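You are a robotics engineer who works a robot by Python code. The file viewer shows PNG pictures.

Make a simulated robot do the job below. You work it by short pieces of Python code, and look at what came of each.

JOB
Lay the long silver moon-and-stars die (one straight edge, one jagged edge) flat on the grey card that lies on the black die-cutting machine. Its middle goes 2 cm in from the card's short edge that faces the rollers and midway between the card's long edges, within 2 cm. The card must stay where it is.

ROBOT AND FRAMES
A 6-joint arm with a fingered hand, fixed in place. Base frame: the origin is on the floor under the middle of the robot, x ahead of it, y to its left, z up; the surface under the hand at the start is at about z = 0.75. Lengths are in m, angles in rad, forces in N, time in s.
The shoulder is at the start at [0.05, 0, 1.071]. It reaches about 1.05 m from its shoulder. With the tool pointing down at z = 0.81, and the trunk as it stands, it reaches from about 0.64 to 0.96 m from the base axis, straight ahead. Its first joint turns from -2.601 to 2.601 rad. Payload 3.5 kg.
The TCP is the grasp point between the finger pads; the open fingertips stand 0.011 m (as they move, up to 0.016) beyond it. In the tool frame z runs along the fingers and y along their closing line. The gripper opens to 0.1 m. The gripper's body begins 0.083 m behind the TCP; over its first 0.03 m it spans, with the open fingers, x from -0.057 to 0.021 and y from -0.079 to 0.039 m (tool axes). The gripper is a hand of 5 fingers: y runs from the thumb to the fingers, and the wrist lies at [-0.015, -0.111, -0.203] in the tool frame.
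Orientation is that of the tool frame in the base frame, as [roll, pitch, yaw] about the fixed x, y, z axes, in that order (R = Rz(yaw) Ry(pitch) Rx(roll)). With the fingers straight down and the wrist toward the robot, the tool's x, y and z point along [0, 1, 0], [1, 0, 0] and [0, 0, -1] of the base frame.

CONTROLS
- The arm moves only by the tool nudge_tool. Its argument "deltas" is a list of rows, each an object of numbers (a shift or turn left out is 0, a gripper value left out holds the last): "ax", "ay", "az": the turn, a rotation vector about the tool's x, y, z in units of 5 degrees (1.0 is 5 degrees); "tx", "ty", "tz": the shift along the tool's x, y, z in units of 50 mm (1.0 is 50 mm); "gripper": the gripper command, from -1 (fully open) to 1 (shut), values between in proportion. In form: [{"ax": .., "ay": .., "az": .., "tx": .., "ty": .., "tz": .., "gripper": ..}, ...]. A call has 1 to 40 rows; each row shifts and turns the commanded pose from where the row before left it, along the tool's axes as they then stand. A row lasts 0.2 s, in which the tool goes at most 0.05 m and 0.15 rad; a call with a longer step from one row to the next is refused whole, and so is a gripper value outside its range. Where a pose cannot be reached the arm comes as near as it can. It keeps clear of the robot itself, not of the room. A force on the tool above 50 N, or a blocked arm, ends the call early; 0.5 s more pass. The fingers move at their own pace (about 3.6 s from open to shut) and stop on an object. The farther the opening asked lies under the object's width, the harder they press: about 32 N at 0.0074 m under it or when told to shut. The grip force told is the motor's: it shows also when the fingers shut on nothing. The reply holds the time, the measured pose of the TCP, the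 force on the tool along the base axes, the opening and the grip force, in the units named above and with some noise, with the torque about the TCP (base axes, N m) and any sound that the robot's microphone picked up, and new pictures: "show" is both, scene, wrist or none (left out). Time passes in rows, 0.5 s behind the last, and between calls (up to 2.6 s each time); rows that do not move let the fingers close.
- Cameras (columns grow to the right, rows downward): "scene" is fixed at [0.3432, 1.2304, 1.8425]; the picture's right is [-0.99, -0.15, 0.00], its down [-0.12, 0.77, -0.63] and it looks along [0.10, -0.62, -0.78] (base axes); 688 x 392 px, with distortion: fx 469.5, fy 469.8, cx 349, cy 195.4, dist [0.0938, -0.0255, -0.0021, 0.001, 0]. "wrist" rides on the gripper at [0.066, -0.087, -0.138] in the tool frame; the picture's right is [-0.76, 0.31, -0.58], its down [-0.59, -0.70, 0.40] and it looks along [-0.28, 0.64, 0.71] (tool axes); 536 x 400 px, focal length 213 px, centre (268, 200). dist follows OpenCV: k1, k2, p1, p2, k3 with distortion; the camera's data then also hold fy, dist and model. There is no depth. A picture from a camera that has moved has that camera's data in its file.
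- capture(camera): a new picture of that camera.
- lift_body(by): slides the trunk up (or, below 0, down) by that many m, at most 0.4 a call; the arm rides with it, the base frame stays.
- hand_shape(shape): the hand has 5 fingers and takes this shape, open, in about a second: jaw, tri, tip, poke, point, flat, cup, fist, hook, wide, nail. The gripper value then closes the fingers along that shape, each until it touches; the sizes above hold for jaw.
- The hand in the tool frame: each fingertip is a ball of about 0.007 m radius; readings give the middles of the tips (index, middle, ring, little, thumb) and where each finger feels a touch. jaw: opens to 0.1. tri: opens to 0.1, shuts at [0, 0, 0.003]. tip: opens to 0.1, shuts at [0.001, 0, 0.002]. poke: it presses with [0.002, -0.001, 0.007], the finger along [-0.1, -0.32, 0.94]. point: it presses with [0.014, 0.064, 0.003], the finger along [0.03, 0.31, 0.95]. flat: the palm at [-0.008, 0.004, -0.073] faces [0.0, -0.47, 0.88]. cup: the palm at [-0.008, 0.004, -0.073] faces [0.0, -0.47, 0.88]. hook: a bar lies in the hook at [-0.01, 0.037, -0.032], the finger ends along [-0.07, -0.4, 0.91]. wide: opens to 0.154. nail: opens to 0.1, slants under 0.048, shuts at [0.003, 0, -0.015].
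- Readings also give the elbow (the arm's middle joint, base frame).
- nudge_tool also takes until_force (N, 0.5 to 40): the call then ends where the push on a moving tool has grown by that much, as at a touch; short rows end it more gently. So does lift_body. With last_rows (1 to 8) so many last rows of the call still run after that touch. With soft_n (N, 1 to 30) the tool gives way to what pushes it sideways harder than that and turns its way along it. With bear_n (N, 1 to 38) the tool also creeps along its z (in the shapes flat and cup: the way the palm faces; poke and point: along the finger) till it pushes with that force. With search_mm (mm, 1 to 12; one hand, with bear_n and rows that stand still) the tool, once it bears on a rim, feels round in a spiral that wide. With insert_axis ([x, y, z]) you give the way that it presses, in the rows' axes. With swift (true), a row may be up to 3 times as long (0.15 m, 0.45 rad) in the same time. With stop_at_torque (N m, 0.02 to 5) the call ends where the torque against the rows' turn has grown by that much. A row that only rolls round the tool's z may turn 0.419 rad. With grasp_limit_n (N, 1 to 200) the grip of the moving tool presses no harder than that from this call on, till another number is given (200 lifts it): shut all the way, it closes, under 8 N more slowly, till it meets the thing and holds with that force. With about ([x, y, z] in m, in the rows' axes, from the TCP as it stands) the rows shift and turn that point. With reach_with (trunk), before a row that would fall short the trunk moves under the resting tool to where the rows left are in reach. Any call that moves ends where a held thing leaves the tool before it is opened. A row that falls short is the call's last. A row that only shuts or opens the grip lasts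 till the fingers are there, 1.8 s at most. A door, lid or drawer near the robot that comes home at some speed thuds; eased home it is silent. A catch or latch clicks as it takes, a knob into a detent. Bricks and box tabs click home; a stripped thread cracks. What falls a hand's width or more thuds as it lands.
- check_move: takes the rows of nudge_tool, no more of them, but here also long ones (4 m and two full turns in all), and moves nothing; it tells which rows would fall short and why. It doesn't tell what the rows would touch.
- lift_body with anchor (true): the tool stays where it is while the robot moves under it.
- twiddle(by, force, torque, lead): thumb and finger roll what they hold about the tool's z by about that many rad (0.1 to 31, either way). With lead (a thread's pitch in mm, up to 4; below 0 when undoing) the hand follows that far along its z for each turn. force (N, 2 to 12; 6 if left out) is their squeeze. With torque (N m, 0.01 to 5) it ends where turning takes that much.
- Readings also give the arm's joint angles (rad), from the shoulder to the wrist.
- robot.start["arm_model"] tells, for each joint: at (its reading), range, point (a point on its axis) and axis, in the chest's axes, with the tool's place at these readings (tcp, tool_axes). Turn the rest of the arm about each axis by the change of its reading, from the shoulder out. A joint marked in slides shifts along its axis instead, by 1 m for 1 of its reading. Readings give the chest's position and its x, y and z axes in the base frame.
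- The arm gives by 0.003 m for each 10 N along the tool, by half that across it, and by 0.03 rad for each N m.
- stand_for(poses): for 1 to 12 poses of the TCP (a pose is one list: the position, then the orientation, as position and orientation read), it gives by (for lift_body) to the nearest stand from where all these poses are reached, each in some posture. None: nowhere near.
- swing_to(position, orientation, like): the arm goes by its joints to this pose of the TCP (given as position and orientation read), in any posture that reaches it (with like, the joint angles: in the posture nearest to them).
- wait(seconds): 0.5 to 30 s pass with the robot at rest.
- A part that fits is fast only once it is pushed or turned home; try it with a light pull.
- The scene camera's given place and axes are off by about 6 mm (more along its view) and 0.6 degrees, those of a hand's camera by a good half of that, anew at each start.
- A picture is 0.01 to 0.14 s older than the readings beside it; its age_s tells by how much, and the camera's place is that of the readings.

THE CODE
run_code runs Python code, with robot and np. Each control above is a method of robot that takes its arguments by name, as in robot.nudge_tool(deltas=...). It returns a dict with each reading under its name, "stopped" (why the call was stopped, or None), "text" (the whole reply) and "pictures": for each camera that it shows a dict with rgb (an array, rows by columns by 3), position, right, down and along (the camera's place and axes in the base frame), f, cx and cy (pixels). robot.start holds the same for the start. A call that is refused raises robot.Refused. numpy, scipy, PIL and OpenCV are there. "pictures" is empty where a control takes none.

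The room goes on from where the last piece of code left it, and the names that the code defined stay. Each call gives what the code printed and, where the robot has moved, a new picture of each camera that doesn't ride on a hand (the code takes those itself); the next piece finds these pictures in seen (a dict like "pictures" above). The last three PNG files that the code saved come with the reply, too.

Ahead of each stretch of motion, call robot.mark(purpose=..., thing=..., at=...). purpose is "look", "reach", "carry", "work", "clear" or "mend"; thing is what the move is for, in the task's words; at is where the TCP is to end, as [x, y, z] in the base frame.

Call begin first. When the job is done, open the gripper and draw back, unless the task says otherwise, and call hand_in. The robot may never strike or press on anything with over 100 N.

Request:
begin()

```text
The code runs in /workdir/runs/start0.
t: 0.0
position: [0.737, 0.0998, 1.045]
orientation: [-3.14, 0.002, 1.571]
ft_force: [-0.7, 0.0, -0.6]
wrist_torque: [-0.03, 0.0, 0.0]
gripper_width: 0.1
finger_force: 0.0
shape: jaw
fingertips: [[0.0061, 0.0549, 0.0002], [-0.0107, 0.0575, 0.0045], [-0.0288, 0.0571, -0.0002], [-0.0433, 0.0532, -0.0208], [0.0001, -0.0572, 0.0034]]
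joint angles: [-0.143, 1.866, 0.0, 0.127, -0.091, -1.227, 0.145]
elbow: [0.5306, 0.0705, 1.2199]
trunk travel left (down, up): [-0.566, 0.144]
chest position: [0.0006, 0.001, 1.0712]
chest axes: [[1.0, 0.0004, -0.0008], [-0.0004, 1.0, -0.0009], [0.0008, 0.0009, 1.0]]
at 0 s; pictures: scene
```

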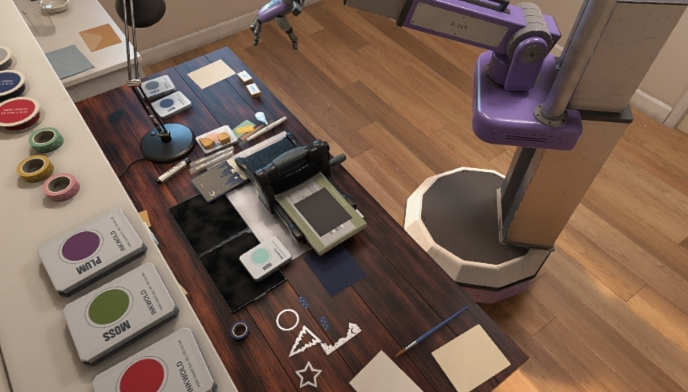

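```python
import numpy as np, cv2
from PIL import Image
print(robot.start.keys())
for k,v in robot.start.items():
    if k not in('pictures','text'): print(k,v)
s=robot.capture(camera='scene'); w=robot.capture(camera='wrist')
print(s['text']); print(w['text'])
S=s['pictures']['scene']; W=w['pictures']['wrist']
for P in (S,W):
    print({k:v for k,v in P.items() if k!='rgb'})
Image.fromarray(S['rgb']).resize((688*2,392*2),Image.LANCZOS).save('s.png')
Image.fromarray(W['rgb']).resize((536*2,800),Image.LANCZOS).save('w.png')
Image.fromarray(S['rgb'][270:392,250:410]).resize((160*7,122*7),Image.BICUBIC).save('c.png')
```

```text
dict_keys(['stopped', 'text', 't', 'position', 'orientation', 'ft_force', 'wrist_torque', 'gripper_width', 'finger_force', 'shape', 'fingertips', 'joint angles', 'elbow', 'trunk travel left (down, up)', 'chest position', 'chest axes', 'pictures', 'arm_model'])
stopped None
t 0.0
position [0.737, 0.0998, 1.045]
orientation [-3.14, 0.002, 1.571]
ft_force [-0.7, 0.0, -0.6]
wrist_torque [-0.03, 0.0, 0.0]
gripper_width 0.1
finger_force 0.0
shape jaw
fingertips [[0.0061, 0.0549, 0.0002], [-0.0107, 0.0575, 0.0045], [-0.0288, 0.0571, -0.0002], [-0.0433, 0.0532, -0.0208], [0.0001, -0.0572, 0.0034]]
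joint angles [-0.143, 1.866, 0.0, 0.127, -0.091, -1.227, 0.145]
elbow [0.5306, 0.0705, 1.2199]
trunk travel left (down, up) [-0.566, 0.144]
chest position [0.0006, 0.001, 1.0712]
chest axes [[1.0, 0.0004, -0.0008], [-0.0004, 1.0, -0.0009], [0.0008, 0.0009, 1.0]]
arm_model {'at': [-0.14259, 1.86663, 0.0, 0.12758, -0.09076, -1.22697, 0.14451], 'range': [[-2.56563, 2.56563], [0.66323, 2.40855], [0.0, 0.0], [0.0, 0.33161], [-2.86234, 2.86234], [-2.00713, 2.00713], [-3.00197, 3.00197]], 'point': [[0.0492, -0.0008, -0.1296], [0.0491, -0.0009, 0.0004], [0.3899, 0.0479, 0.1056], [0.5295, 0.0679, 0.1487], [0.5295, 0.0679, 0.1487], [0.6242, 0.0815, 0.178], [0.6634, 0.0816, 0.1261]], 'axis': [[0.0008, 0.0009, -1.0], [0.1422, -0.9898, -0.0008], [0.0, 0.0, 0.0], [0.9466, 0.1357, 0.2924], [0.9466, 0.1357, 0.2924], [0.1154, -0.9896, 0.086], [0.6024, 0.0009, -0.7982]], 'slides': [False, False, False, True, False, False, False], 'tcp': [0.7356, 0.0967, -0.0249], 'tool_axes': [[-0.0005, 1.0, 0.0008], [1.0, 0.0005, 0.0008], [0.0008, 0.0008, -1.0]]}
taken
taken
{'position': array([0.3432, 1.2304, 1.8425]), 'right': array([-0.988 , -0.1545,  0.    ]), 'down': array([-0.1204,  0.7698, -0.6268]), 'along': array([ 0.0968, -0.6193, -0.7792]), 'f': 469.5, 'cx': 349.0, 'cy': 195.4, 'fy': 469.8, 'dist': array([ 0.0938, -0.0255, -0.0021,  0.001 ,  0.    ]), 'model': 'radial', 'age_s': 0.067}
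{'position': array([0.6513, 0.1663, 1.1818]), 'right': array([ 0.3069, -0.7567,  0.5771]), 'down': array([-0.7041, -0.5886, -0.3974]), 'along': array([ 0.6404, -0.2843, -0.7135]), 'f': 213.3, 'cx': 268.0, 'cy': 200.0, 'age_s': 0.07}
at 0 s; pictures: s.png, w.png, c.png
```

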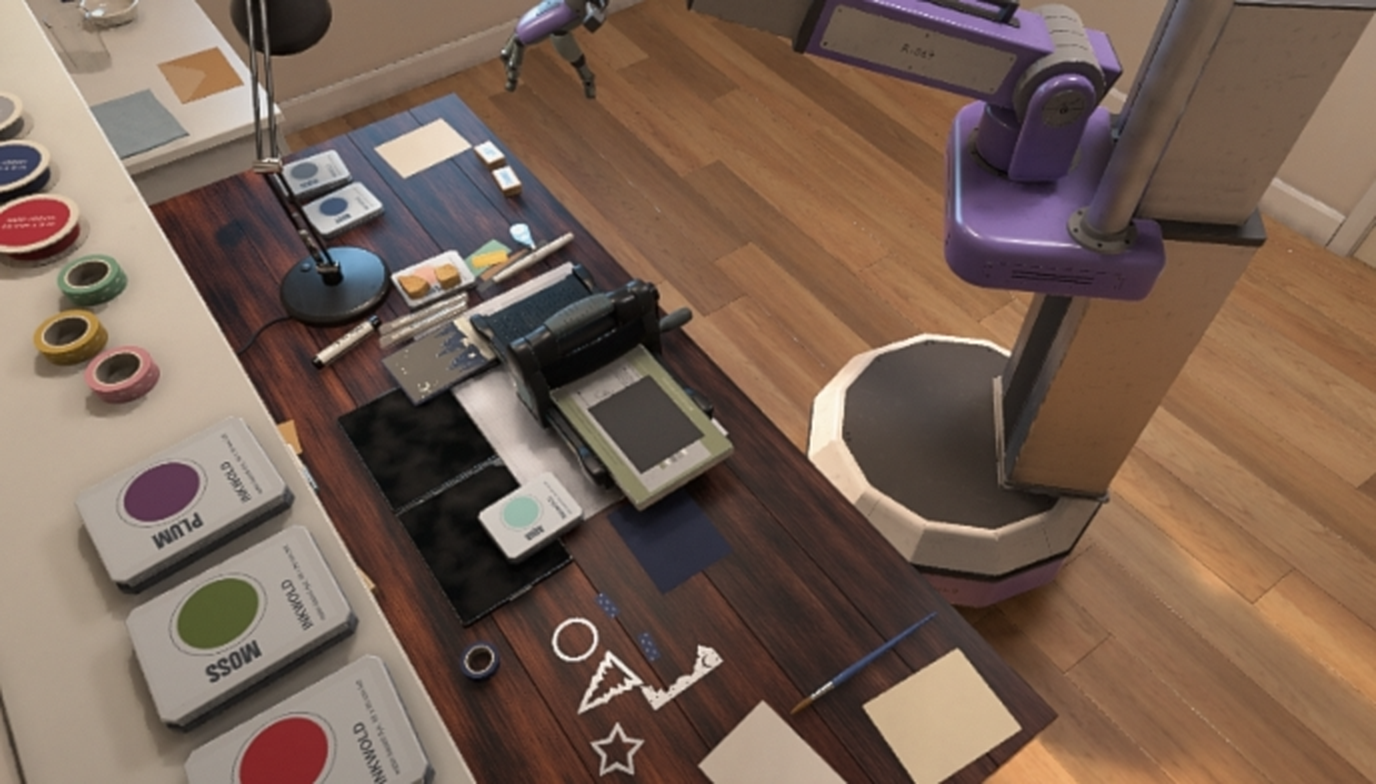

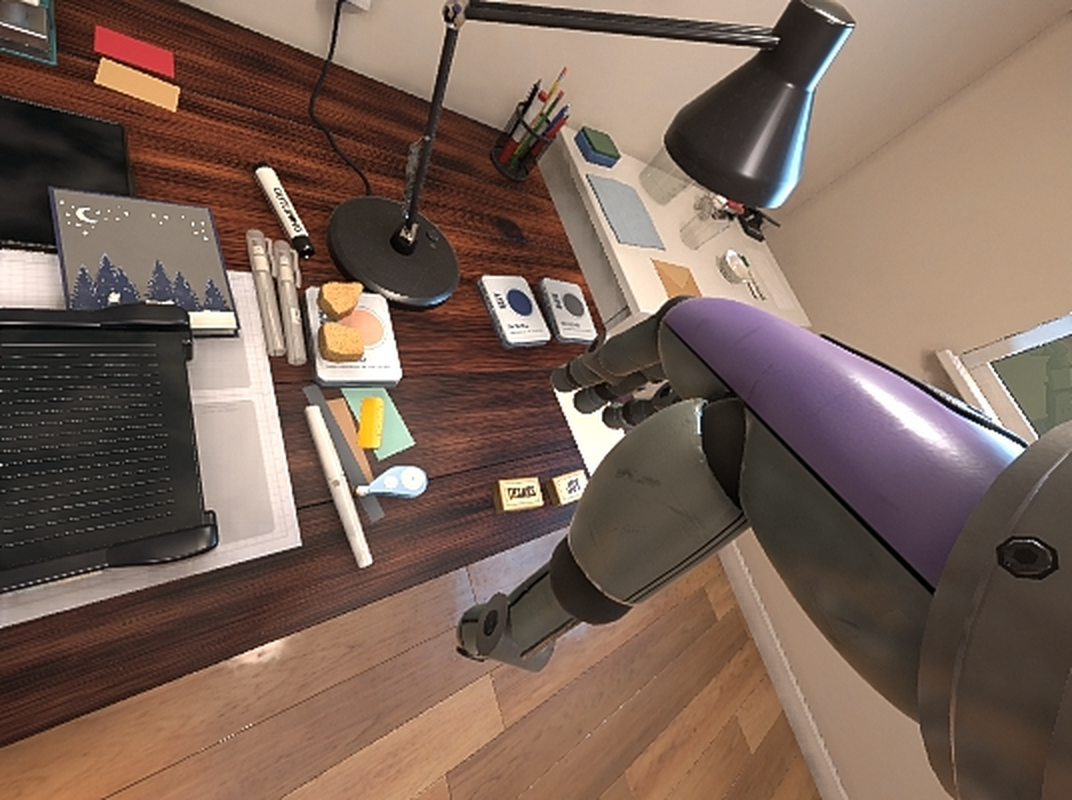

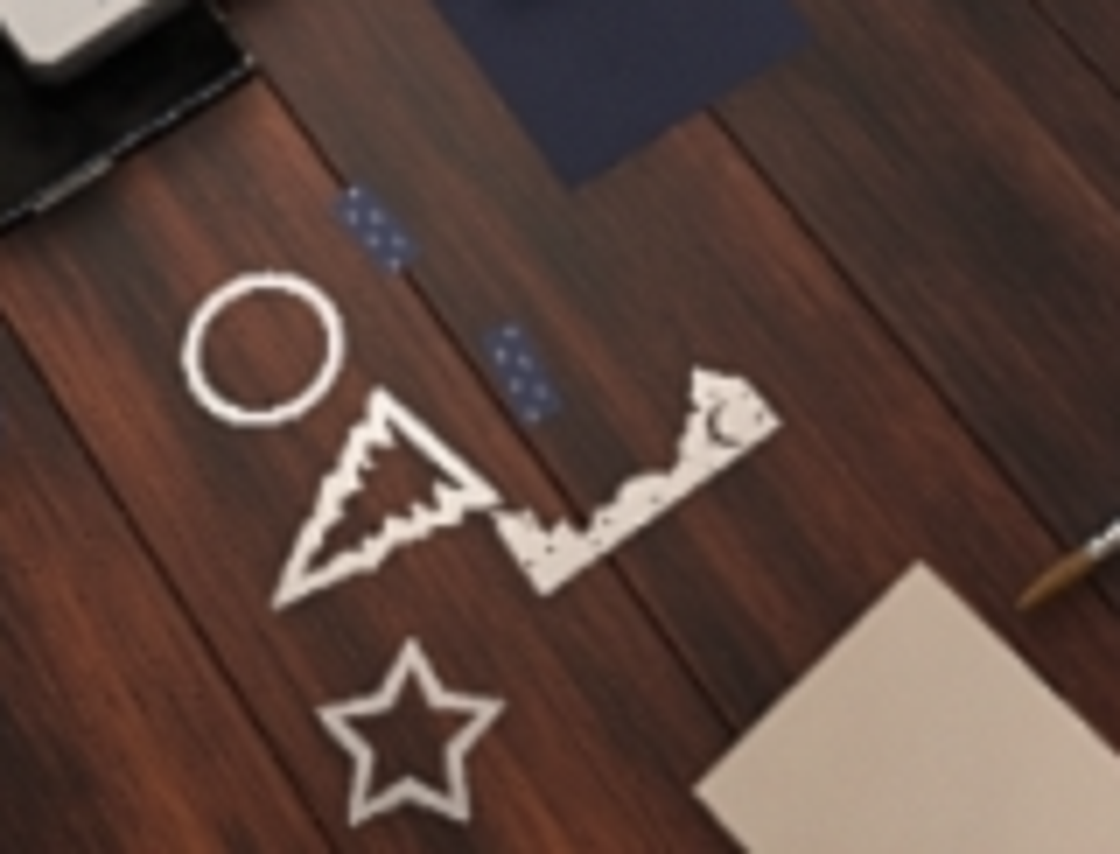

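```python
from scipy.spatial.transform import Rotation as Rot
from PIL import ImageDraw
def camR(P): return np.array([P['right'],P['down'],P['along']])
def K(P): return np.array([[P['f'],0,P['cx']],[0,P.get('fy',P['f']),P['cy']],[0,0,1.]])
def D(P): return np.array(P.get('dist',np.zeros(5)),float)
def ray(P,u,v):
    n=cv2.undistortPoints(np.array([[[u,v]]],float),K(P),D(P))[0,0]
    d=camR(P).T@np.array([n[0],n[1],1]); return d/np.linalg.norm(d)
def hit(P,u,v,z):
    d=ray(P,u,v); o=np.array(P['position']); return o+d*(z-o[2])/d[2]
def proj(P,X):
    X=np.atleast_2d(X); c=(X-np.array(P['position']))@camR(P).T
    x=c[:,0]/c[:,2]; y=c[:,1]/c[:,2]; k1,k2,p1,p2,k3=D(P); r2=x*x+y*y
    q=1+k1*r2+k2*r2**2+k3*r2**3
    xd=x*q+2*p1*x*y+p2*(r2+2*x*x); yd=y*q+p1*(r2+2*y*y)+2*p2*x*y
    uv=np.stack([xd*P['f']+P['cx'],yd*P.get('fy',P['f'])+P['cy']],1)
    uv[c[:,2]<=0]=-1e4
    return uv
def ortho(P,x0,x1,y0,y1,z,res=0.0005,grid=0.02,rgb=None):
    # up = +x, left = +y
    xs=np.arange(x1,x0,-res); ys=np.arange(y1,y0,-res)
    Y,X=np.meshgrid(ys,xs)
    uv=proj(P,np.stack([X.ravel(),Y.ravel(),np.full(X.size,z)],1)).astype(np.float32)
    im=cv2.remap(P['rgb'] if rgb is None else rgb,uv[:,0].reshape(X.shape),uv[:,1].reshape(X.shape),cv2.INTER_CUBIC)
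    I=Image.fromarray(im); 
    if grid:
        d=ImageDraw.Draw(I,'RGBA')
        for x in np.arange(np.ceil(x0/grid)*grid,x1,grid):
            r=(x1-x)/res; d.line([(0,r),(I.width,r)],fill=(0,255,255,60)); d.text((2,r),'%.2f'%x,fill=(0,255,0,255))
        for y in np.arange(np.ceil(y0/grid)*grid,y1,grid):
            c=(y1-y)/res; d.line([(c,0),(c,I.height)],fill=(0,255,255,60)); d.text((c,2),'%.2f'%y,fill=(0,255,0,255))
    return I
ims=[robot.capture(camera='scene')['pictures']['scene']['rgb'].astype(float) for _ in range(8)]
S0=dict(S); S0['rgb']=np.mean(ims,0).round().astype(np.uint8)
W0=W
ortho(S0,0.1,1.1,-0.1,1.0,0.75,0.001,0.05).save('o.png')
ortho(S0,0.38,0.64,0.58,0.86,0.75,0.0003,0.02).save('o2.png')
Image.fromarray(S0['rgb'][120:270,220:380]).resize((160*7,150*7),Image.BICUBIC).save('c.png')
```

```text
at 0 s; pictures: o.png, o2.png, c.png
```

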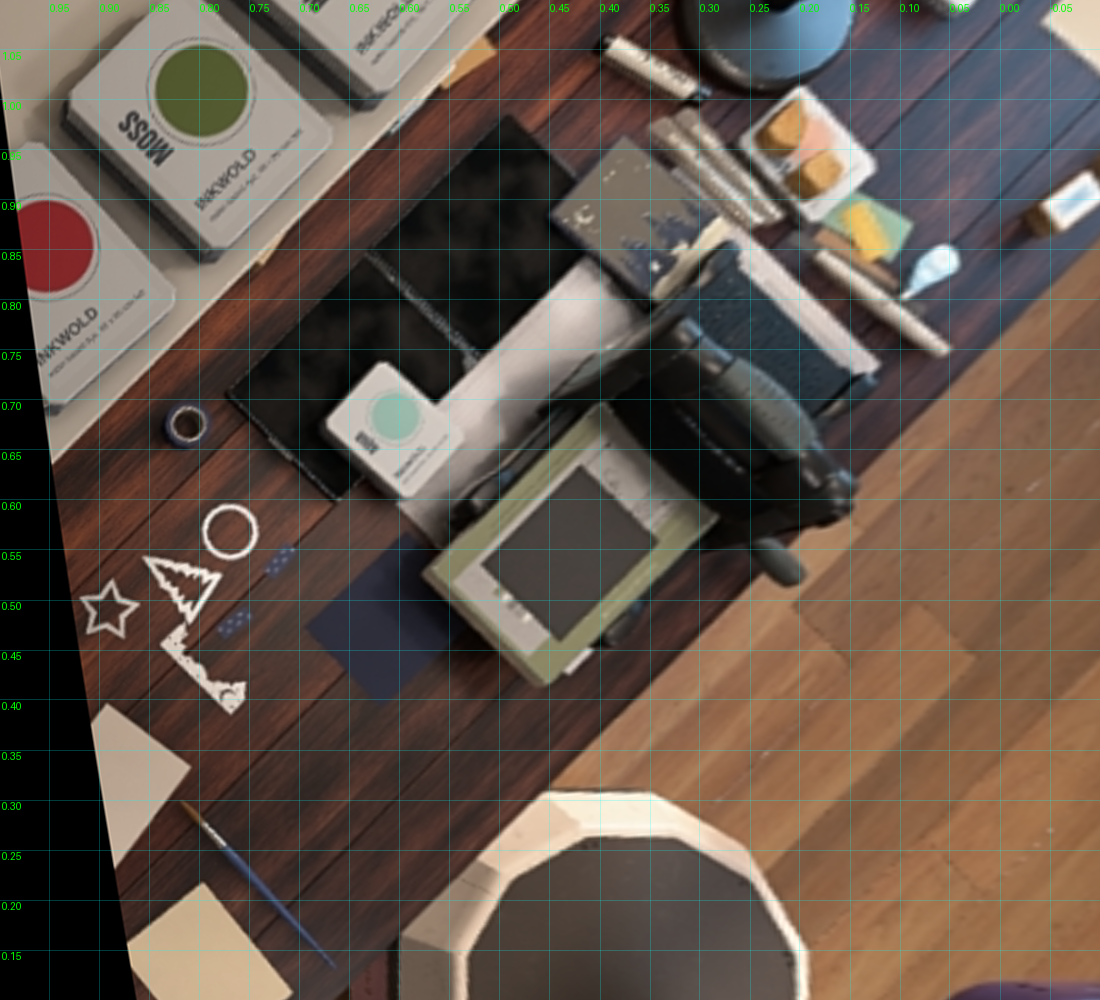

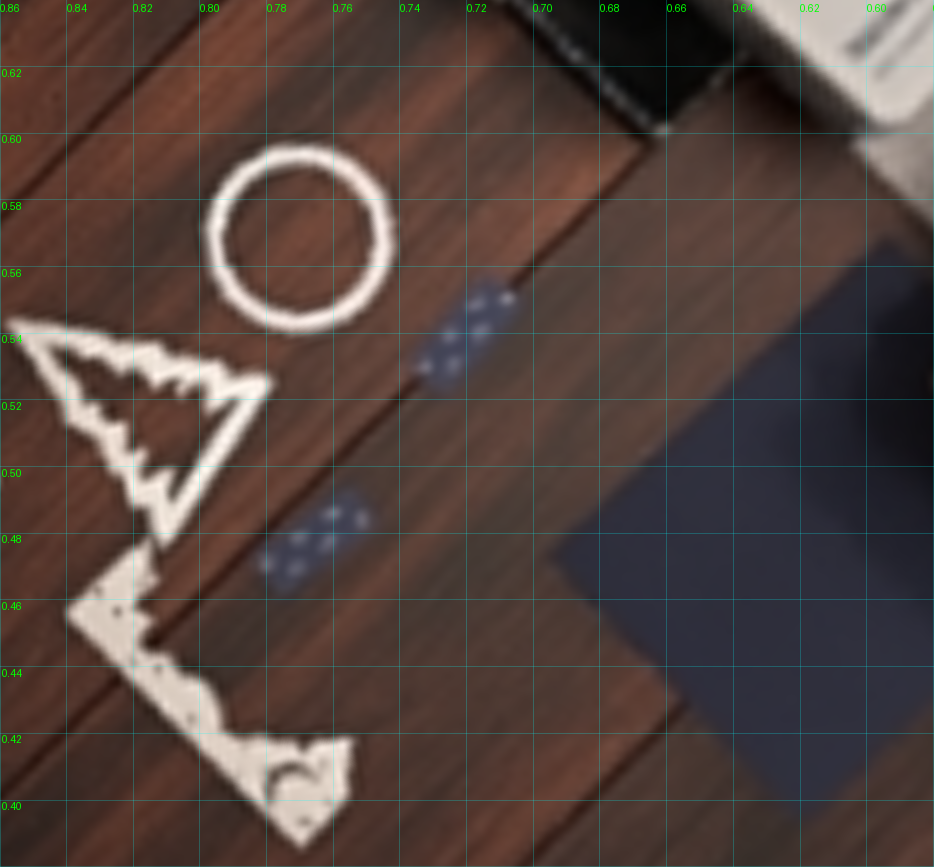

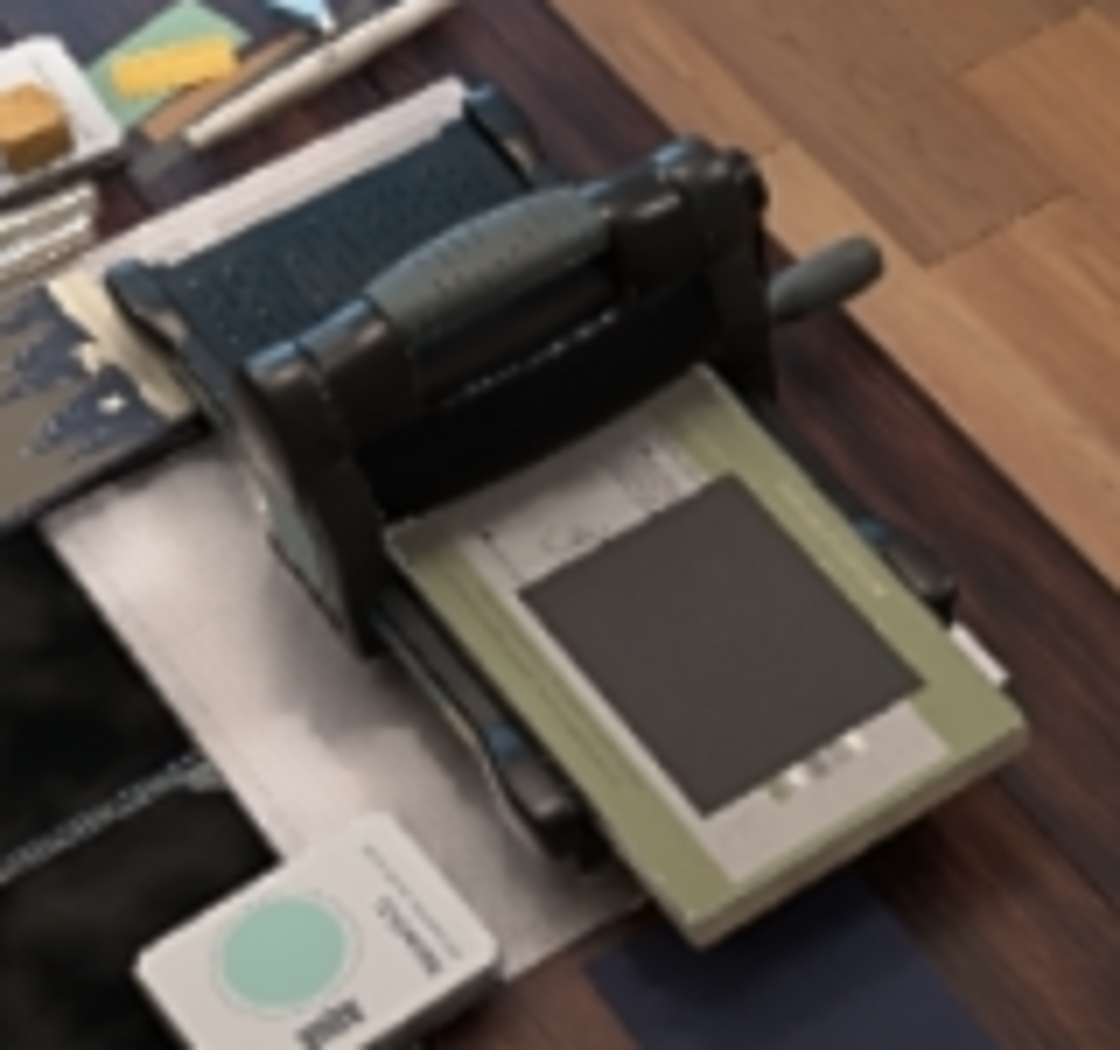

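```python
def Rtool(yaw_deg,leany=0,leanx=0):
    a=np.radians(yaw_deg); y=np.array([np.cos(a),np.sin(a),0]); z=np.array([0,0,-1.]); x=np.cross(y,z)
    R=np.stack([x,y,z],1)
    return R@Rot.from_rotvec([0,np.radians(leany),0]).as_matrix()@Rot.from_rotvec([np.radians(leanx),0,0]).as_matrix()
def rpy(R): return Rot.from_matrix(R).as_euler('xyz').tolist()
def Rof(r): return Rot.from_euler('xyz',r['orientation']).as_matrix()
pd=np.array([0.428,0.799,0.745])
for yaw in (-45,0,10,20,45,90,100,105,110,120,125,135):
    out=[]
    for ly in (0,-5,-10,-13,-16,-19,-22,10,20,30):
        R=Rtool(yaw,ly)
        r=robot.stand_for(poses=[list(pd)+rpy(R)])
        out.append((ly,r.get('by')))
    print(yaw,out)
print(r)
pc=np.array([0.57,0.43,0.80])
for yaw in (-45,135):
    for ly in (0,-17):
        print(yaw,ly,robot.stand_for(poses=[list(pc)+rpy(Rtool(yaw,ly))])['text'])
def tri(obs):
    A=np.zeros((3,3));b=np.zeros(3)
    for P,u,v in obs:
        d=ray(P,u,v);M=np.eye(3)-np.outer(d,d);A+=M;b+=M@np.array(P['position'])
    X=np.linalg.solve(A,b)
    return X,[np.round(proj(P,X)[0]-[u,v],1) for P,u,v in obs]
a=ortho(S0,0.6,1.1,-0.1,0.5,0.75,0.001,0.05);b=ortho(W0,0.6,1.1,-0.1,0.5,0.75,0.001,0.05)
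Image.fromarray(np.hstack([np.array(a),np.array(b)])).save('o.png')
```

```text
-45 [(0, None), (-5, None), (-10, None), (-13, None), (-16, None), (-19, None), (-22, None), (10, None), (20, None), (30, None)]
0 [(0, None), (-5, None), (-10, None), (-13, None), (-16, None), (-19, None), (-22, None), (10, None), (20, -0.1), (30, -0.1)]
10 [(0, None), (-5, None), (-10, None), (-13, None), (-16, None), (-19, None), (-22, None), (10, None), (20, -0.1), (30, -0.1)]
20 [(0, None), (-5, None), (-10, None), (-13, None), (-16, None), (-19, None), (-22, None), (10, -0.1), (20, -0.1), (30, -0.1)]
45 [(0, -0.1), (-5, None), (-10, None), (-13, None), (-16, None), (-19, None), (-22, None), (10, -0.1), (20, -0.1), (30, -0.1)]
90 [(0, None), (-5, None), (-10, None), (-13, -0.1), (-16, -0.1), (-19, -0.1), (-22, -0.1), (10, None), (20, None), (30, None)]
100 [(0, None), (-5, None), (-10, None), (-13, None), (-16, -0.1), (-19, -0.1), (-22, -0.1), (10, None), (20, None), (30, None)]
105 [(0, None), (-5, None), (-10, None), (-13, None), (-16, -0.1), (-19, -0.1), (-22, -0.1), (10, None), (20, None), (30, None)]
110 [(0, None), (-5, None), (-10, None), (-13, None), (-16, None), (-19, -0.1), (-22, -0.1), (10, None), (20, None), (30, None)]
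120 [(0, None), (-5, None), (-10, None), (-13, None), (-16, None), (-19, None), (-22, -0.1), (10, None), (20, None), (30, None)]
125 [(0, None), (-5, None), (-10, None), (-13, None), (-16, None), (-19, None), (-22, None), (10, None), (20, None), (30, None)]
135 [(0, None), (-5, None), (-10, None), (-13, None), (-16, None), (-19, None), (-22, None), (10, None), (20, None), (30, None)]
{'stopped': None, 'text': 'by: None', 'by': None, 'pictures': {}}
-45 0 by: 0.0
-45 -17 by: 0.0
135 0 by: 0.0
135 -17 by: 0.0
at 0 s; pictures: scene, o.png
```

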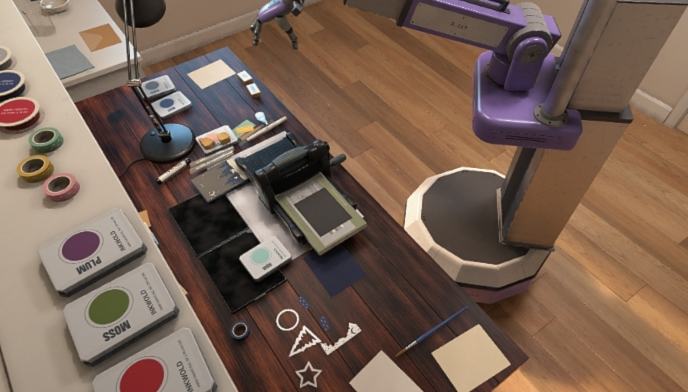

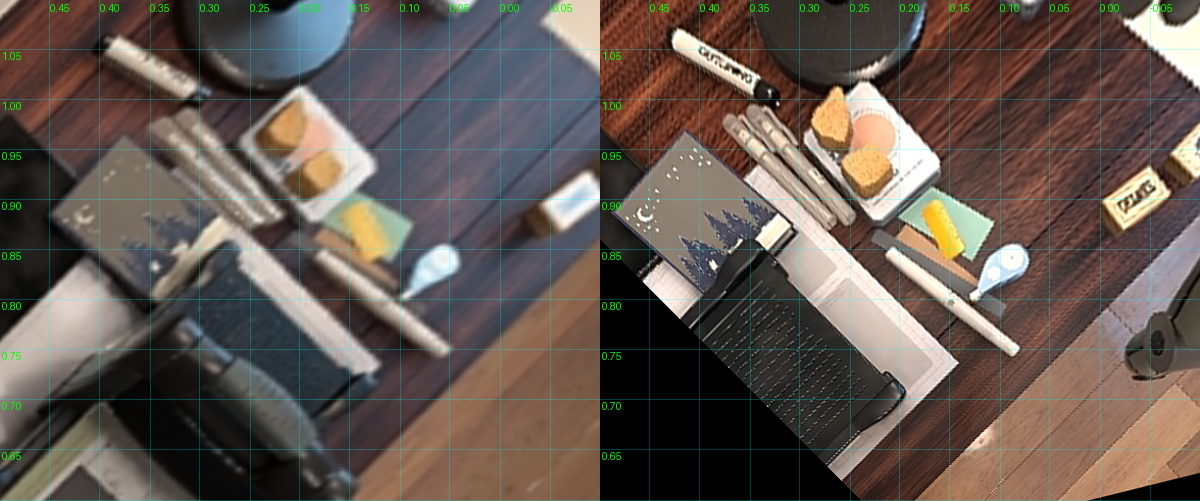

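```python
st=robot.start
def tips(r): return np.array(r['position'])+np.array(r['fingertips'])@Rof(r).T
uv=proj(S0,tips(st)); print(uv)
I=Image.fromarray(S0['rgb'][0:70,235:315]).resize((800,700),Image.BICUBIC); d=ImageDraw.Draw(I)
for u,v in uv:
    x=(u-235+.5)*10;y=(v+.5)*10; d.ellipse([x-4,y-4,x+4,y+4],outline=(0,255,0))
I.save('a.png')
def avg(cam,n=6):
    Ps=[robot.capture(camera=cam)['pictures'][cam] for _ in range(n)]
    P=dict(Ps[-1]); P['rgb']=np.mean([p['rgb'].astype(float) for p in Ps],0).round().astype(np.uint8)
    for k in('position','right','down','along'): P[k]=np.mean([p[k] for p in Ps],0)
    return P
W0=avg('wrist')
uv=proj(W0,tips(st)); print(uv)
I=Image.fromarray(W0['rgb'][160:350,210:340]).resize((130*6,190*6),Image.BICUBIC); d=ImageDraw.Draw(I)
for u,v in uv:
    x=(u-210+.5)*6;y=(v-160+.5)*6; d.ellipse([x-4,y-4,x+4,y+4],outline=(0,255,0))
I.save('b.png')
AM=st['arm_model']
def fk(q,chest=np.array(st['chest position'])):
    R=np.eye(3);t=np.zeros(3);pts=[]
    for i in range(7):
        ax=np.array(AM['axis'][i]);p=np.array(AM['point'][i]);dq=q[i]-AM['at'][i]
        pts.append(R@p+t+chest)
        if np.linalg.norm(ax)<.5: continue
        ax=ax/np.linalg.norm(ax)
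        if AM['slides'][i]: t=t+R@ax*dq
        else:
            Ri=Rot.from_rotvec(ax*dq).as_matrix(); t=t+R@(p-Ri@p); R=R@Ri
    return R@np.array(AM['tcp'])+t+chest, R@np.array(AM['tool_axes']).T, pts
from scipy.optimize import least_squares
def ik(p,R,q0,chest):
    def f(q):
        pp,RR,_=fk(q,chest); return np.r_[pp-p,0.3*Rot.from_matrix(RR@R.T).as_rotvec(),q[2]]
    s=least_squares(f,q0); return s.x
ch=np.array(st['chest position'])+[0,0,-0.1]
for pd in ([0.424,0.802,0.745],[0.424,0.815,0.76],[0.405,0.772,0.745]):
  for yaw,ly in ((135,0),(135,-10),(135,-15),(135,-20),(135,-25),(125,-15),(125,-20)):
    print(pd,yaw,ly,np.round(ik(np.array(pd),Rtool(yaw,ly),np.array([-1,1.57,0,0.3,0,-1,-1.]),ch),3))
```

```text
[[254.88823058  48.59351869]
 [255.8394576   46.39498005]
 [257.39276294  41.31665703]
 [258.89810218  32.12395191]
 [293.83337077  52.22672258]]
[[278.11848484 190.67154232]
 [288.65925601 200.79085357]
 [304.61177757 209.71053492]
 [329.74231244 213.52269767]
 [234.00038028 316.23508589]]
[0.424, 0.802, 0.745] 135 0 [-1.007  1.542  0.     0.388  0.636 -1.416 -1.409]
[0.424, 0.802, 0.745] 135 -10 [-1.017  1.541 -0.     0.354  0.619 -1.271 -1.503]
[0.424, 0.802, 0.745] 135 -15 [-1.022  1.537 -0.     0.337  0.615 -1.195 -1.553]
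[0.424, 0.802, 0.745] 135 -20 [-1.027  1.531  0.     0.32   0.616 -1.118 -1.605]
[0.424, 0.802, 0.745] 135 -25 [-1.032  1.523 -0.     0.304  0.621 -1.039 -1.66 ]
[0.424, 0.802, 0.745] 125 -15 [-1.037  1.536  0.     0.321  0.549 -1.09  -1.379]
[0.424, 0.802, 0.745] 125 -20 [-1.046  1.53  -0.     0.305  0.533 -1.011 -1.419]
[0.424, 0.815, 0.76] 135 0 [-1.015  1.56   0.     0.399  0.634 -1.425 -1.392]
[0.424, 0.815, 0.76] 135 -10 [-1.025  1.559 -0.     0.365  0.614 -1.281 -1.485]
[0.424, 0.815, 0.76] 135 -15 [-1.03   1.556 -0.     0.348  0.609 -1.205 -1.534]
[0.424, 0.815, 0.76] 135 -20 [-1.035  1.55  -0.     0.331  0.607 -1.128 -1.585]
[0.424, 0.815, 0.76] 135 -25 [-1.04   1.543 -0.     0.315  0.611 -1.05  -1.639]
[0.424, 0.815, 0.76] 125 -15 [-1.045  1.555 -0.     0.331  0.54  -1.102 -1.36 ]
[0.424, 0.815, 0.76] 125 -20 [-1.055  1.55   0.     0.316  0.523 -1.024 -1.399]
[0.405, 0.772, 0.745] 135 0 [-1.007  1.541 -0.     0.353  0.636 -1.415 -1.409]
[0.405, 0.772, 0.745] 135 -10 [-1.017  1.539 -0.     0.318  0.619 -1.269 -1.504]
[0.405, 0.772, 0.745] 135 -15 [-1.022  1.536  0.     0.301  0.615 -1.193 -1.553]
[0.405, 0.772, 0.745] 135 -20 [-1.028  1.529 -0.     0.285  0.616 -1.116 -1.605]
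[0.405, 0.772, 0.745] 135 -25 [-1.033  1.521 -0.     0.269  0.621 -1.036 -1.66 ]
[0.405, 0.772, 0.745] 125 -15 [-1.039  1.535 -0.     0.285  0.549 -1.088 -1.378]
[0.405, 0.772, 0.745] 125 -20 [-1.048  1.529  0.     0.27   0.532 -1.009 -1.418]
at 0 s; pictures: a.png, b.png
```

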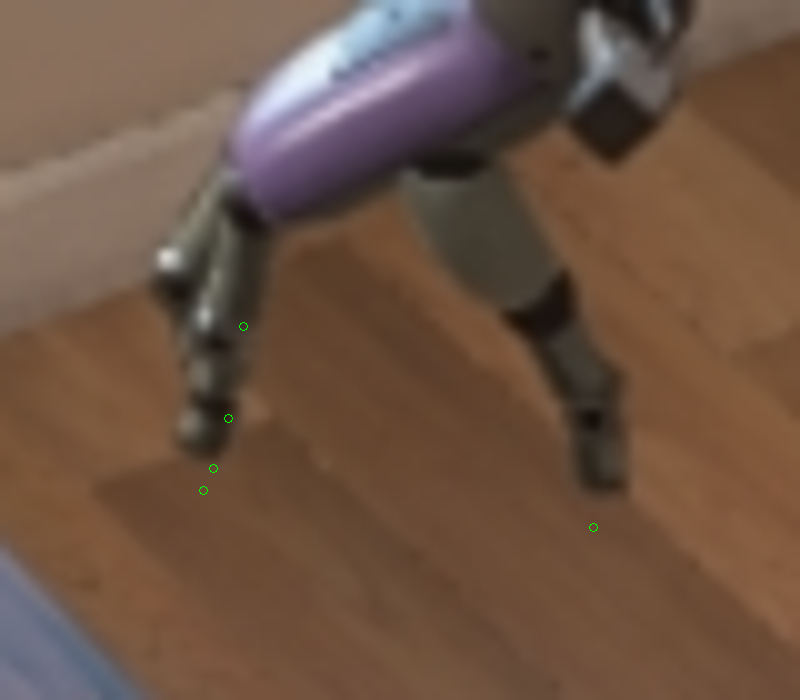

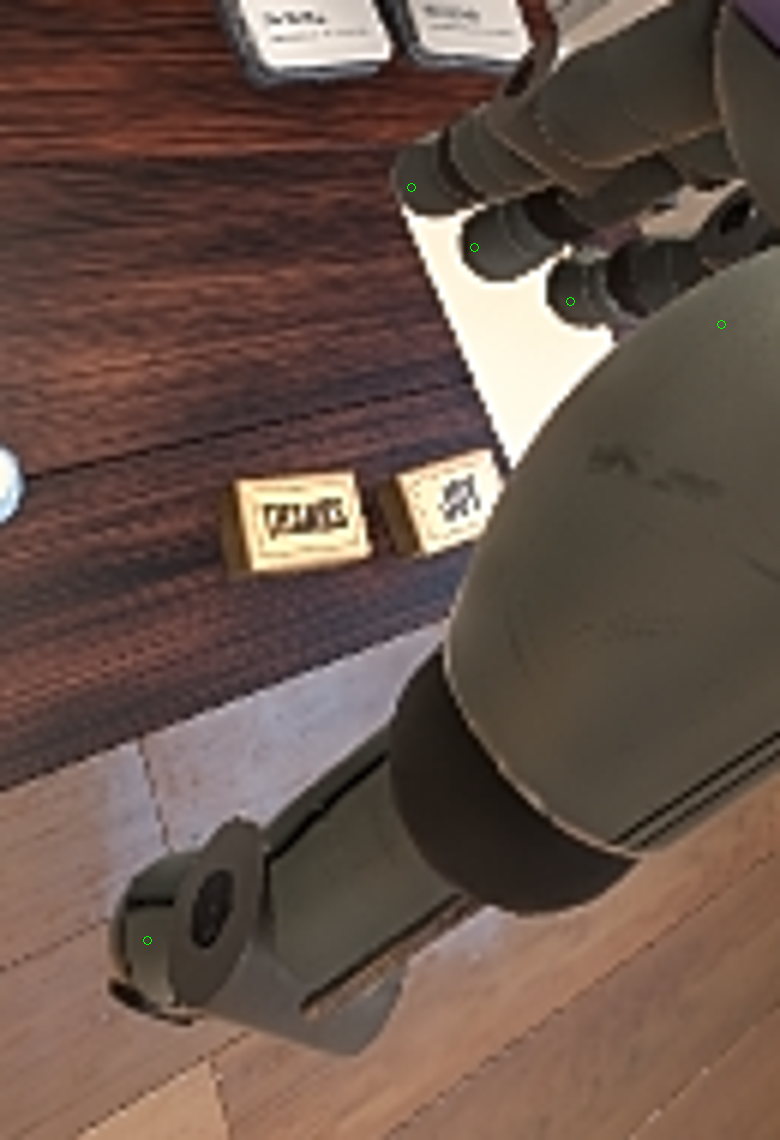

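```python
from scipy.spatial.transform import Slerp
def rows_from(p0,R0,poses,grips=None):
    rows=[];p=np.array(p0,float);R=R0
    for i,(pn,Rn) in enumerate(poses):
        t=R.T@(pn-p)/0.05; a=np.degrees(Rot.from_matrix(R.T@Rn).as_rotvec())/5
        row=dict(ax=a[0],ay=a[1],az=a[2],tx=t[0],ty=t[1],tz=t[2]); row={k:float(v) for k,v in row.items()}
        if grips is not None: row['gripper']=float(grips[i] if hasattr(grips,'__len__') else grips)
        rows.append(row);p=pn;R=Rn
    return rows
def ease(n):
    s=np.arange(1,n+1)/n; return 0.35*s+0.65*(3*s**2-2*s**3)
def line(p0,R0,p1,R1,n,eased=True):
    sl=Slerp([0,1],Rot.from_matrix([R0,R1])); ss=np.clip(ease(n) if eased else np.arange(1,n+1)/n,0,1)
    return [(np.array(p0)+(np.array(p1)-np.array(p0))*s,sl(s).as_matrix()) for s in ss]
def g_of(w): return 1-2*w/0.1
pA=np.array([0.56,0.48,1.0]);RA=Rtool(70,-10)
rows=rows_from(st['position'],Rof(st),line(st['position'],Rof(st),pA,RA,13),g_of(0.04))
c=robot.check_move(deltas=rows);print(c['text'])
```

```text
every row is in reach
fingertips at the last pose, as now bent (base frame): [[0.573, 0.531, 1.0], [0.59, 0.527, 0.999], [0.605, 0.522, 1.006], [0.614, 0.514, 1.029], [0.54, 0.423, 0.998]]
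at 0 s; pictures: scene
```

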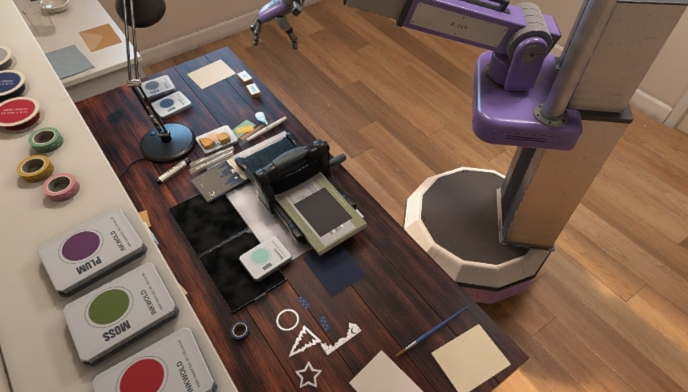

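```python
R0=Rof(st);p0=np.array(st['position'])
camp=R0.T@(W0['position']-p0); camA=camR(W0)@R0
print(camp,camA)
def wcam(p,R):
    A=camA@R.T; return dict(position=p+R@camp,right=A[0],down=A[1],along=A[2],f=213.3,cx=268.,cy=200.)
cardpx=[(220+519/7-.5,120+593/7-.5),(220+733/7-.5,120+473/7-.5),(220+926/7-.5,120+685/7-.5),(220+704/7-.5,120+820/7-.5)]
card=np.array([hit(S0,u,v+5,0.80) for u,v in cardpx]);print(card)
for p,yaw,ly in (([.61,.38,1.01],52,-8),([.58,.44,1.0],62,-10),([.56,.48,1.0],70,-10),([.53,.55,.99],85,-13),([.5,.62,.98],100,-16)):
    P=wcam(np.array(p),Rtool(yaw,ly));print(p,proj(P,card).round().tolist(),proj(P,[.424,.815,.75]).round())
```

```text
[ 0.06624372 -0.08590443 -0.13679612] [[-0.75791518  0.30582878 -0.57607313]
 [-0.58766061 -0.70358418  0.39969719]
 [-0.28300286  0.64147853  0.71304669]]
[[0.61720794 0.47435168 0.8       ]
 [0.54477105 0.40072958 0.8       ]
 [0.45066774 0.49371057 0.8       ]
 [0.52396072 0.56829628 0.8       ]]
[0.61, 0.38, 1.01] [[171.0, 206.0], [115.0, 259.0], [12.0, 182.0], [100.0, 140.0]] [[21.  2.]]
[0.58, 0.44, 1.0] [[195.0, 243.0], [134.0, 296.0], [56.0, 209.0], [141.0, 172.0]] [[96. 41.]]
[0.56, 0.48, 1.0] [[203.0, 275.0], [136.0, 330.0], [76.0, 234.0], [161.0, 200.0]] [[137.  75.]]
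[0.53, 0.55, 0.99] [[190.0, 342.0], [95.0, 408.0], [67.0, 275.0], [168.0, 246.0]] [[180. 116.]]
[0.5, 0.62, 0.98] [[133.0, 444.0], [-44.0, 557.0], [3.0, 332.0], [143.0, 303.0]] [[198. 156.]]
at 0 s; pictures: none, as the robot has not moved
```

```python
robot.mark(purpose='reach',thing='long silver moon-and-stars die',at=[0.424,0.812,0.755])
r=robot.hand_shape(shape='nail');print(r['text'])
r=robot.nudge_tool(deltas=rows);print(r['text'])
rA=r;W1=avg('wrist');S1=avg('scene')
Image.fromarray(W1['rgb']).resize((536*3,1200),Image.BICUBIC).save('w.png')
```

```text
t: 0.9
position: [0.7383, 0.0984, 1.0441]
orientation: [-3.14, 0.002, 1.571]
ft_force: [-0.4, -0.5, 0.3]
wrist_torque: [-0.01, 0.01, 0.0]
gripper_width: 0.0996
finger_force: 0.1
shape: nail
fingertips: [[0.0005, 0.0547, -0.0003], [-0.0086, -0.0099, -0.0298], [-0.024, -0.0156, -0.0358], [-0.0348, -0.0139, -0.0411], [0.0001, -0.0572, 0.0034]]
joint angles: [-0.143, 1.868, 0.0, 0.127, -0.093, -1.229, 0.145]
elbow: [0.5306, 0.0705, 1.2199]
trunk travel left (down, up): [-0.566, 0.144]
chest position: [0.0006, 0.001, 1.0712]
chest axes: [[1.0, 0.0, -0.0008], [0.0, 1.0, -0.0009], [0.0008, 0.0009, 1.0]]
t: 4.5
position: [0.5595, 0.4764, 1.0003]
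orientation: [3.138, 0.181, 2.792]
ft_force: [-0.3, -0.2, -0.1]
wrist_torque: [0.0, -0.01, 0.01]
gripper_width: 0.0402
finger_force: 0.0
shape: nail
fingertips: [[0.0022, 0.0273, -0.0138], [-0.0091, -0.0123, -0.0319], [-0.0237, -0.0165, -0.0415], [-0.0334, -0.0158, -0.0477], [0.0013, -0.0271, -0.0139]]
joint angles: [-0.696, 1.792, 0.0, 0.124, 0.199, -1.15, -0.606]
elbow: [0.4268, 0.3144, 1.1845]
joints allow a turn about the tool's z of: [2.443, -0.698]
trunk travel left (down, up): [-0.566, 0.144]
chest position: [0.0007, 0.0018, 1.0712]
chest axes: [[1.0, 0.0, -0.0005], [0.0, 1.0, -0.0016], [0.0005, 0.0016, 1.0]]
at 5 s; pictures: scene, w.png
```

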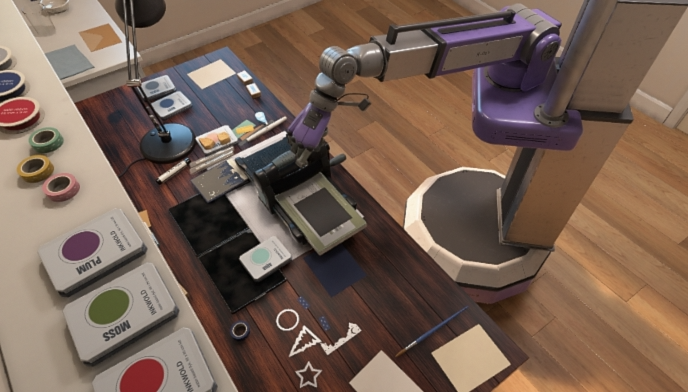

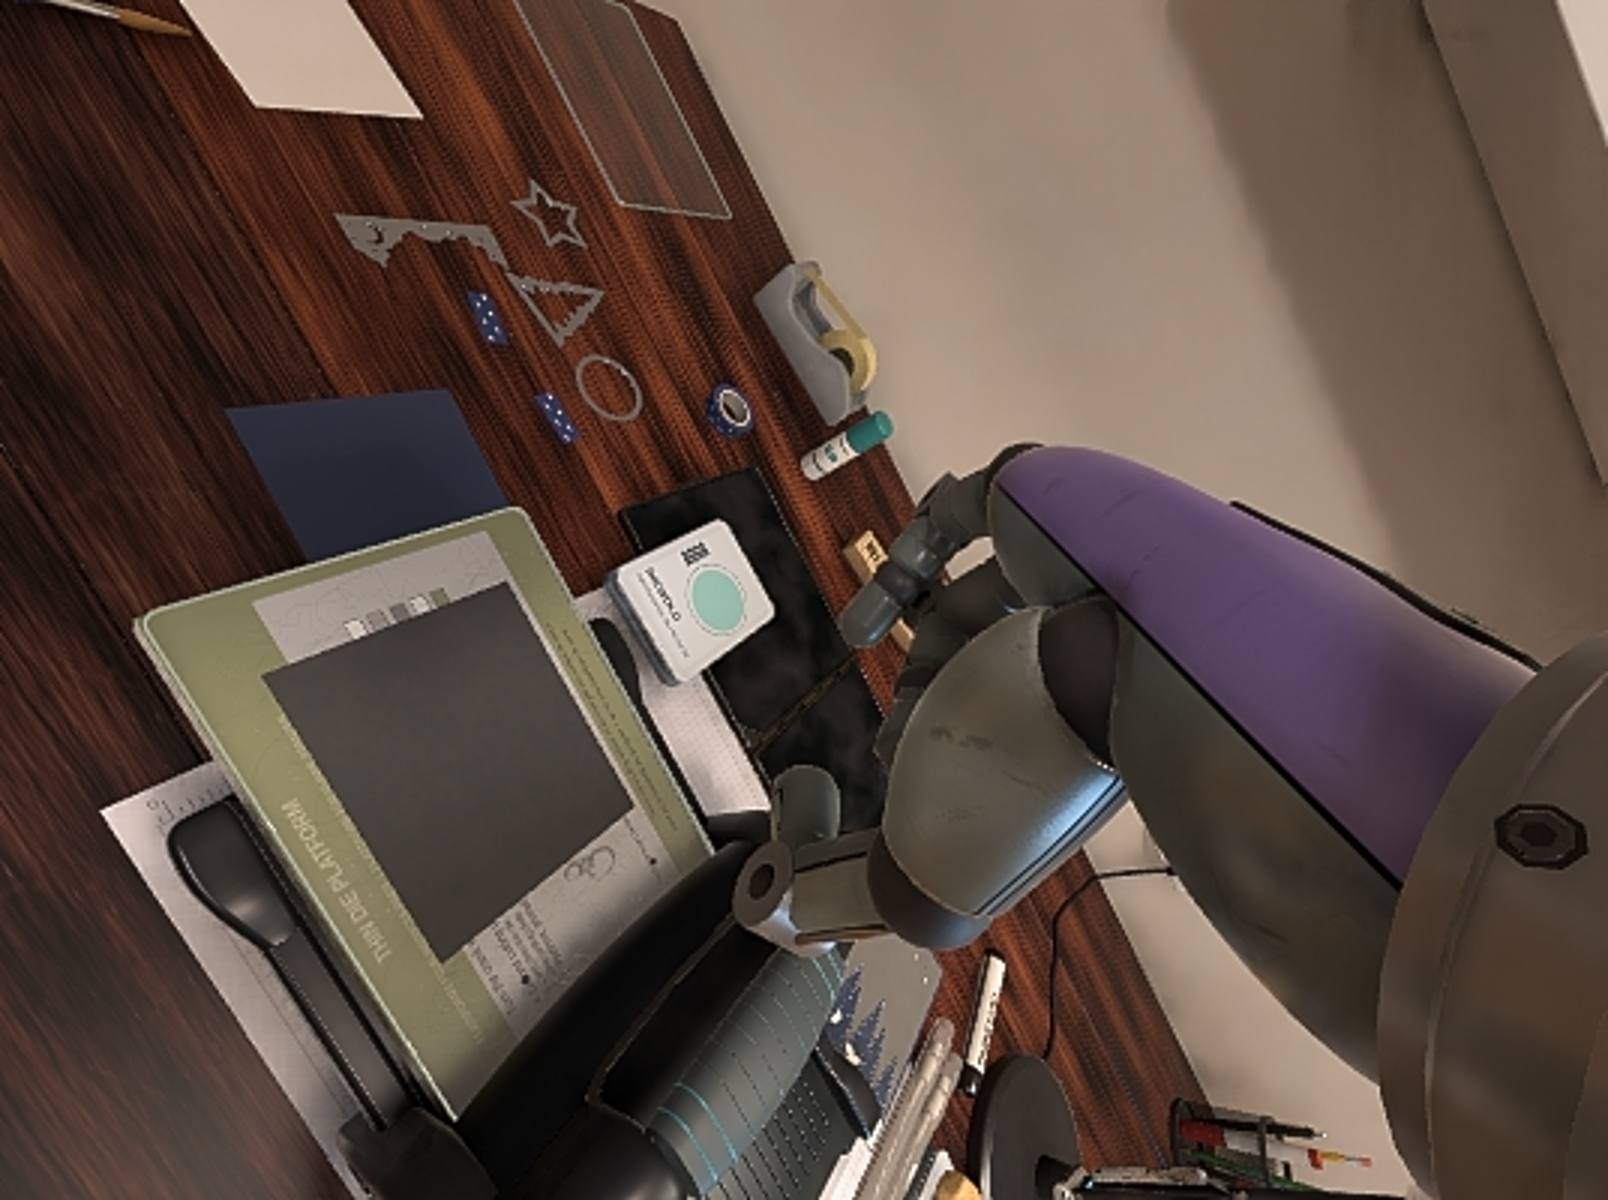

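```python
def w3(x,y): return (x/3-.5,y/3-.5)
def s7(x,y): return (250+x/7-.5,270+y/7-.5)
def m7(x,y): return (220+x/7-.5,120+y/7-.5)
def o0(P,c,r): return tuple(proj(P,[1.1-r*.001,0.5-c*.001,0.75])[0])
F={ # name:(on table?, obs)
'dieN':(1,[('S',s7(783,424)),('W1',w3(334,214))]),
'dieF':(1,[('S',s7(545,599)),('W1',w3(490,226))]),
'dieM':(1,[('S',s7(695,364)),('W1',w3(386,268))]),
'tree':(1,[('S',s7(381,385)),('W1',w3(559,345))]),
'treeT':(1,[('S',s7(272,611)),('W1',w3(606,291))]),
'circ':(1,[('S',s7(263,348)),('W1',w3(609,388))]),
'blue':(1,[('S',s7(571,193)),('W1',w3(447,390))]),
'blue2':(1,[('S',s7(818,42)),('W1',w3(226,409))]),
'beige':(1,[('S',s7(921,559)),('W1',w3(256,105))]),
'beige2':(1,[('S',s7(692,791)),('W1',w3(423,119))]),
'c0':(0,[('S',m7(519,593)),('W1',w3(635,806))]),
'c1':(0,[('S',m7(733,473)),('W1',w3(443,964))]),
'c2':(0,[('S',m7(926,685)),('W1',w3(261,676))]),
'c3':(0,[('S',m7(704,820)),('W1',w3(507,581))]),
'green':(1,[('S',o0(S0,413,226)),('W0',o0(W0,394,222))]),
'green2':(1,[('S',o0(S0,399,262)),('W0',o0(W0,380,259))]),
'mat':(1,[('S',o0(S0,379,363)),('W0',o0(W0,359,362))]),
'moon':(1,[('S',o0(S0,125,135)),('W0',o0(W0,86,130))]),
}
for k,(t,o) in F.items():
    cams={'S':S0,'W0':W0,'W1':W1}
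    X,e=tri([(cams[c],*uv) for c,uv in o]);print(k,X.round(4),e,hit(cams[o[1][0]],*o[1][1],0.75).round(4),hit(S0,*o[0][1],0.75).round(4))
a=ortho(S0,0.33,0.63,0.68,0.96,0.75,0.0005,0.02);b=ortho(W1,0.33,0.63,0.68,0.96,0.75,0.0005,0.02)
Image.fromarray(np.hstack([np.array(a),np.array(b)])).save('o.png')
pcur=np.array(r['position']);Rcur=Rof(r)
for yaw,ly in ((135,-22),(135,-26),(120,-22)):
    rows=rows_from(pcur,Rcur,line(pcur,Rcur,[0.41,0.785,0.95],Rtool(yaw,ly),12))
    print(yaw,ly,robot.check_move(deltas=rows)['text'])
```

```text
dieN [0.3891 0.7748 0.7606] [array([-1.8, -0. ]), array([-3.1, -1.7])] [0.392  0.7854 0.75  ] [0.3851 0.7697 0.75  ]
dieF [0.458  0.845  0.7603] [array([-1.7, -0.3]), array([-2. , -1.2])] [0.4624 0.8574 0.75  ] [0.4551 0.8413 0.75  ]
dieM [0.4215 0.7588 0.7624] [array([-1.6, -0.1]), array([-2.6, -1.4])] [0.4247 0.7707 0.75  ] [0.4184 0.7531 0.75  ]
tree [0.5251 0.7826 0.7634] [array([-0.9, -0.2]), array([-1.1, -0.6])] [0.5305 0.7961 0.75  ] [0.5251 0.7773 0.75  ]
treeT [0.5444 0.8622 0.7608] [array([-1. , -0.3]), array([-1. , -0.6])] [0.55   0.8756 0.75  ] [0.5438 0.8588 0.75  ]
circ [0.5678 0.775  0.762 ] [array([-0.5, -0.2]), array([-0.7, -0.3])] [0.5734 0.7868 0.75  ] [0.5688 0.7703 0.75  ]
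blue [0.4747 0.7017 0.7618] [array([-1.3, -0.2]), array([-2. , -0.9])] [0.479 0.711 0.75 ] [0.4728 0.696  0.75  ]
blue2 [0.3963 0.6286 0.762 ] [array([-1.7,  0. ]), array([-4.2, -1.5])] [0.3993 0.6359 0.75  ] [0.3924 0.6212 0.75  ]
beige [0.3377 0.8135 0.76  ] [array([-2. ,  0.1]), array([-3.6, -2.2])] [0.3395 0.8245 0.75  ] [0.333  0.8086 0.75  ]
beige2 [0.4    0.8966 0.7575] [array([-1.3, -0.1]), array([-1.7, -1.1])] [0.4021 0.9066 0.75  ] [0.3974 0.894  0.75  ]
c0 [0.6139 0.479  0.8299] [array([-0.2, -0.2]), array([-0.5, -0.2])] [0.6605 0.4931 0.75  ] [0.6345 0.4201 0.75  ]
c1 [0.5431 0.4093 0.8339] [array([-0.5, -0.2]), array([-1.4, -0.4])] [0.5731 0.404  0.75  ] [0.5581 0.3417 0.75  ]
c2 [0.4532 0.4971 0.8275] [array([-1.1, -0.1]), array([-3.4, -0.6])] [0.4587 0.5159 0.75  ] [0.4585 0.4409 0.75  ]
c3 [0.5244 0.5691 0.8257] [array([-0.7, -0.2]), array([-1.4, -0.5])] [0.5468 0.6054 0.75  ] [0.5358 0.5203 0.75  ]
green [0.8649 0.1092 0.7719] [array([-0.4, -0.2]), array([-0.4,  0.6])] [0.878 0.106 0.75 ] [0.8739 0.087  0.75  ]
green2 [0.83   0.1223 0.7712] [array([-0.4, -0.2]), array([-0.5,  0.7])] [0.841 0.12  0.75 ] [0.8379 0.101  0.75  ]
mat [0.7317 0.1419 0.7706] [array([-0.6, -0.1]), array([-0.7,  1.3])] [0.738 0.141 0.75 ] [0.7369 0.121  0.75  ]
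moon [0.9487 0.3975 0.7788] [array([-0., -0.]), array([-0.,  0.])] [0.97  0.414 0.75 ] [0.9649 0.375  0.75  ]
135 -22 every row is in reach
fingertips at the last pose, as now bent (base frame): [[0.386, 0.8, 0.964], [0.416, 0.775, 0.985], [0.427, 0.779, 0.998], [0.431, 0.785, 1.009], [0.424, 0.763, 0.964]]
135 -26 every row is in reach
fingertips at the last pose, as now bent (base frame): [[0.385, 0.8, 0.963], [0.414, 0.774, 0.984], [0.424, 0.777, 0.999], [0.428, 0.782, 1.009], [0.424, 0.762, 0.964]]
120 -22 every row is in reach
fingertips at the last pose, as now bent (base frame): [[0.39, 0.806, 0.964], [0.413, 0.774, 0.985], [0.424, 0.775, 0.999], [0.43, 0.779, 1.009], [0.418, 0.76, 0.964]]
at 5 s; pictures: scene, o.png
```

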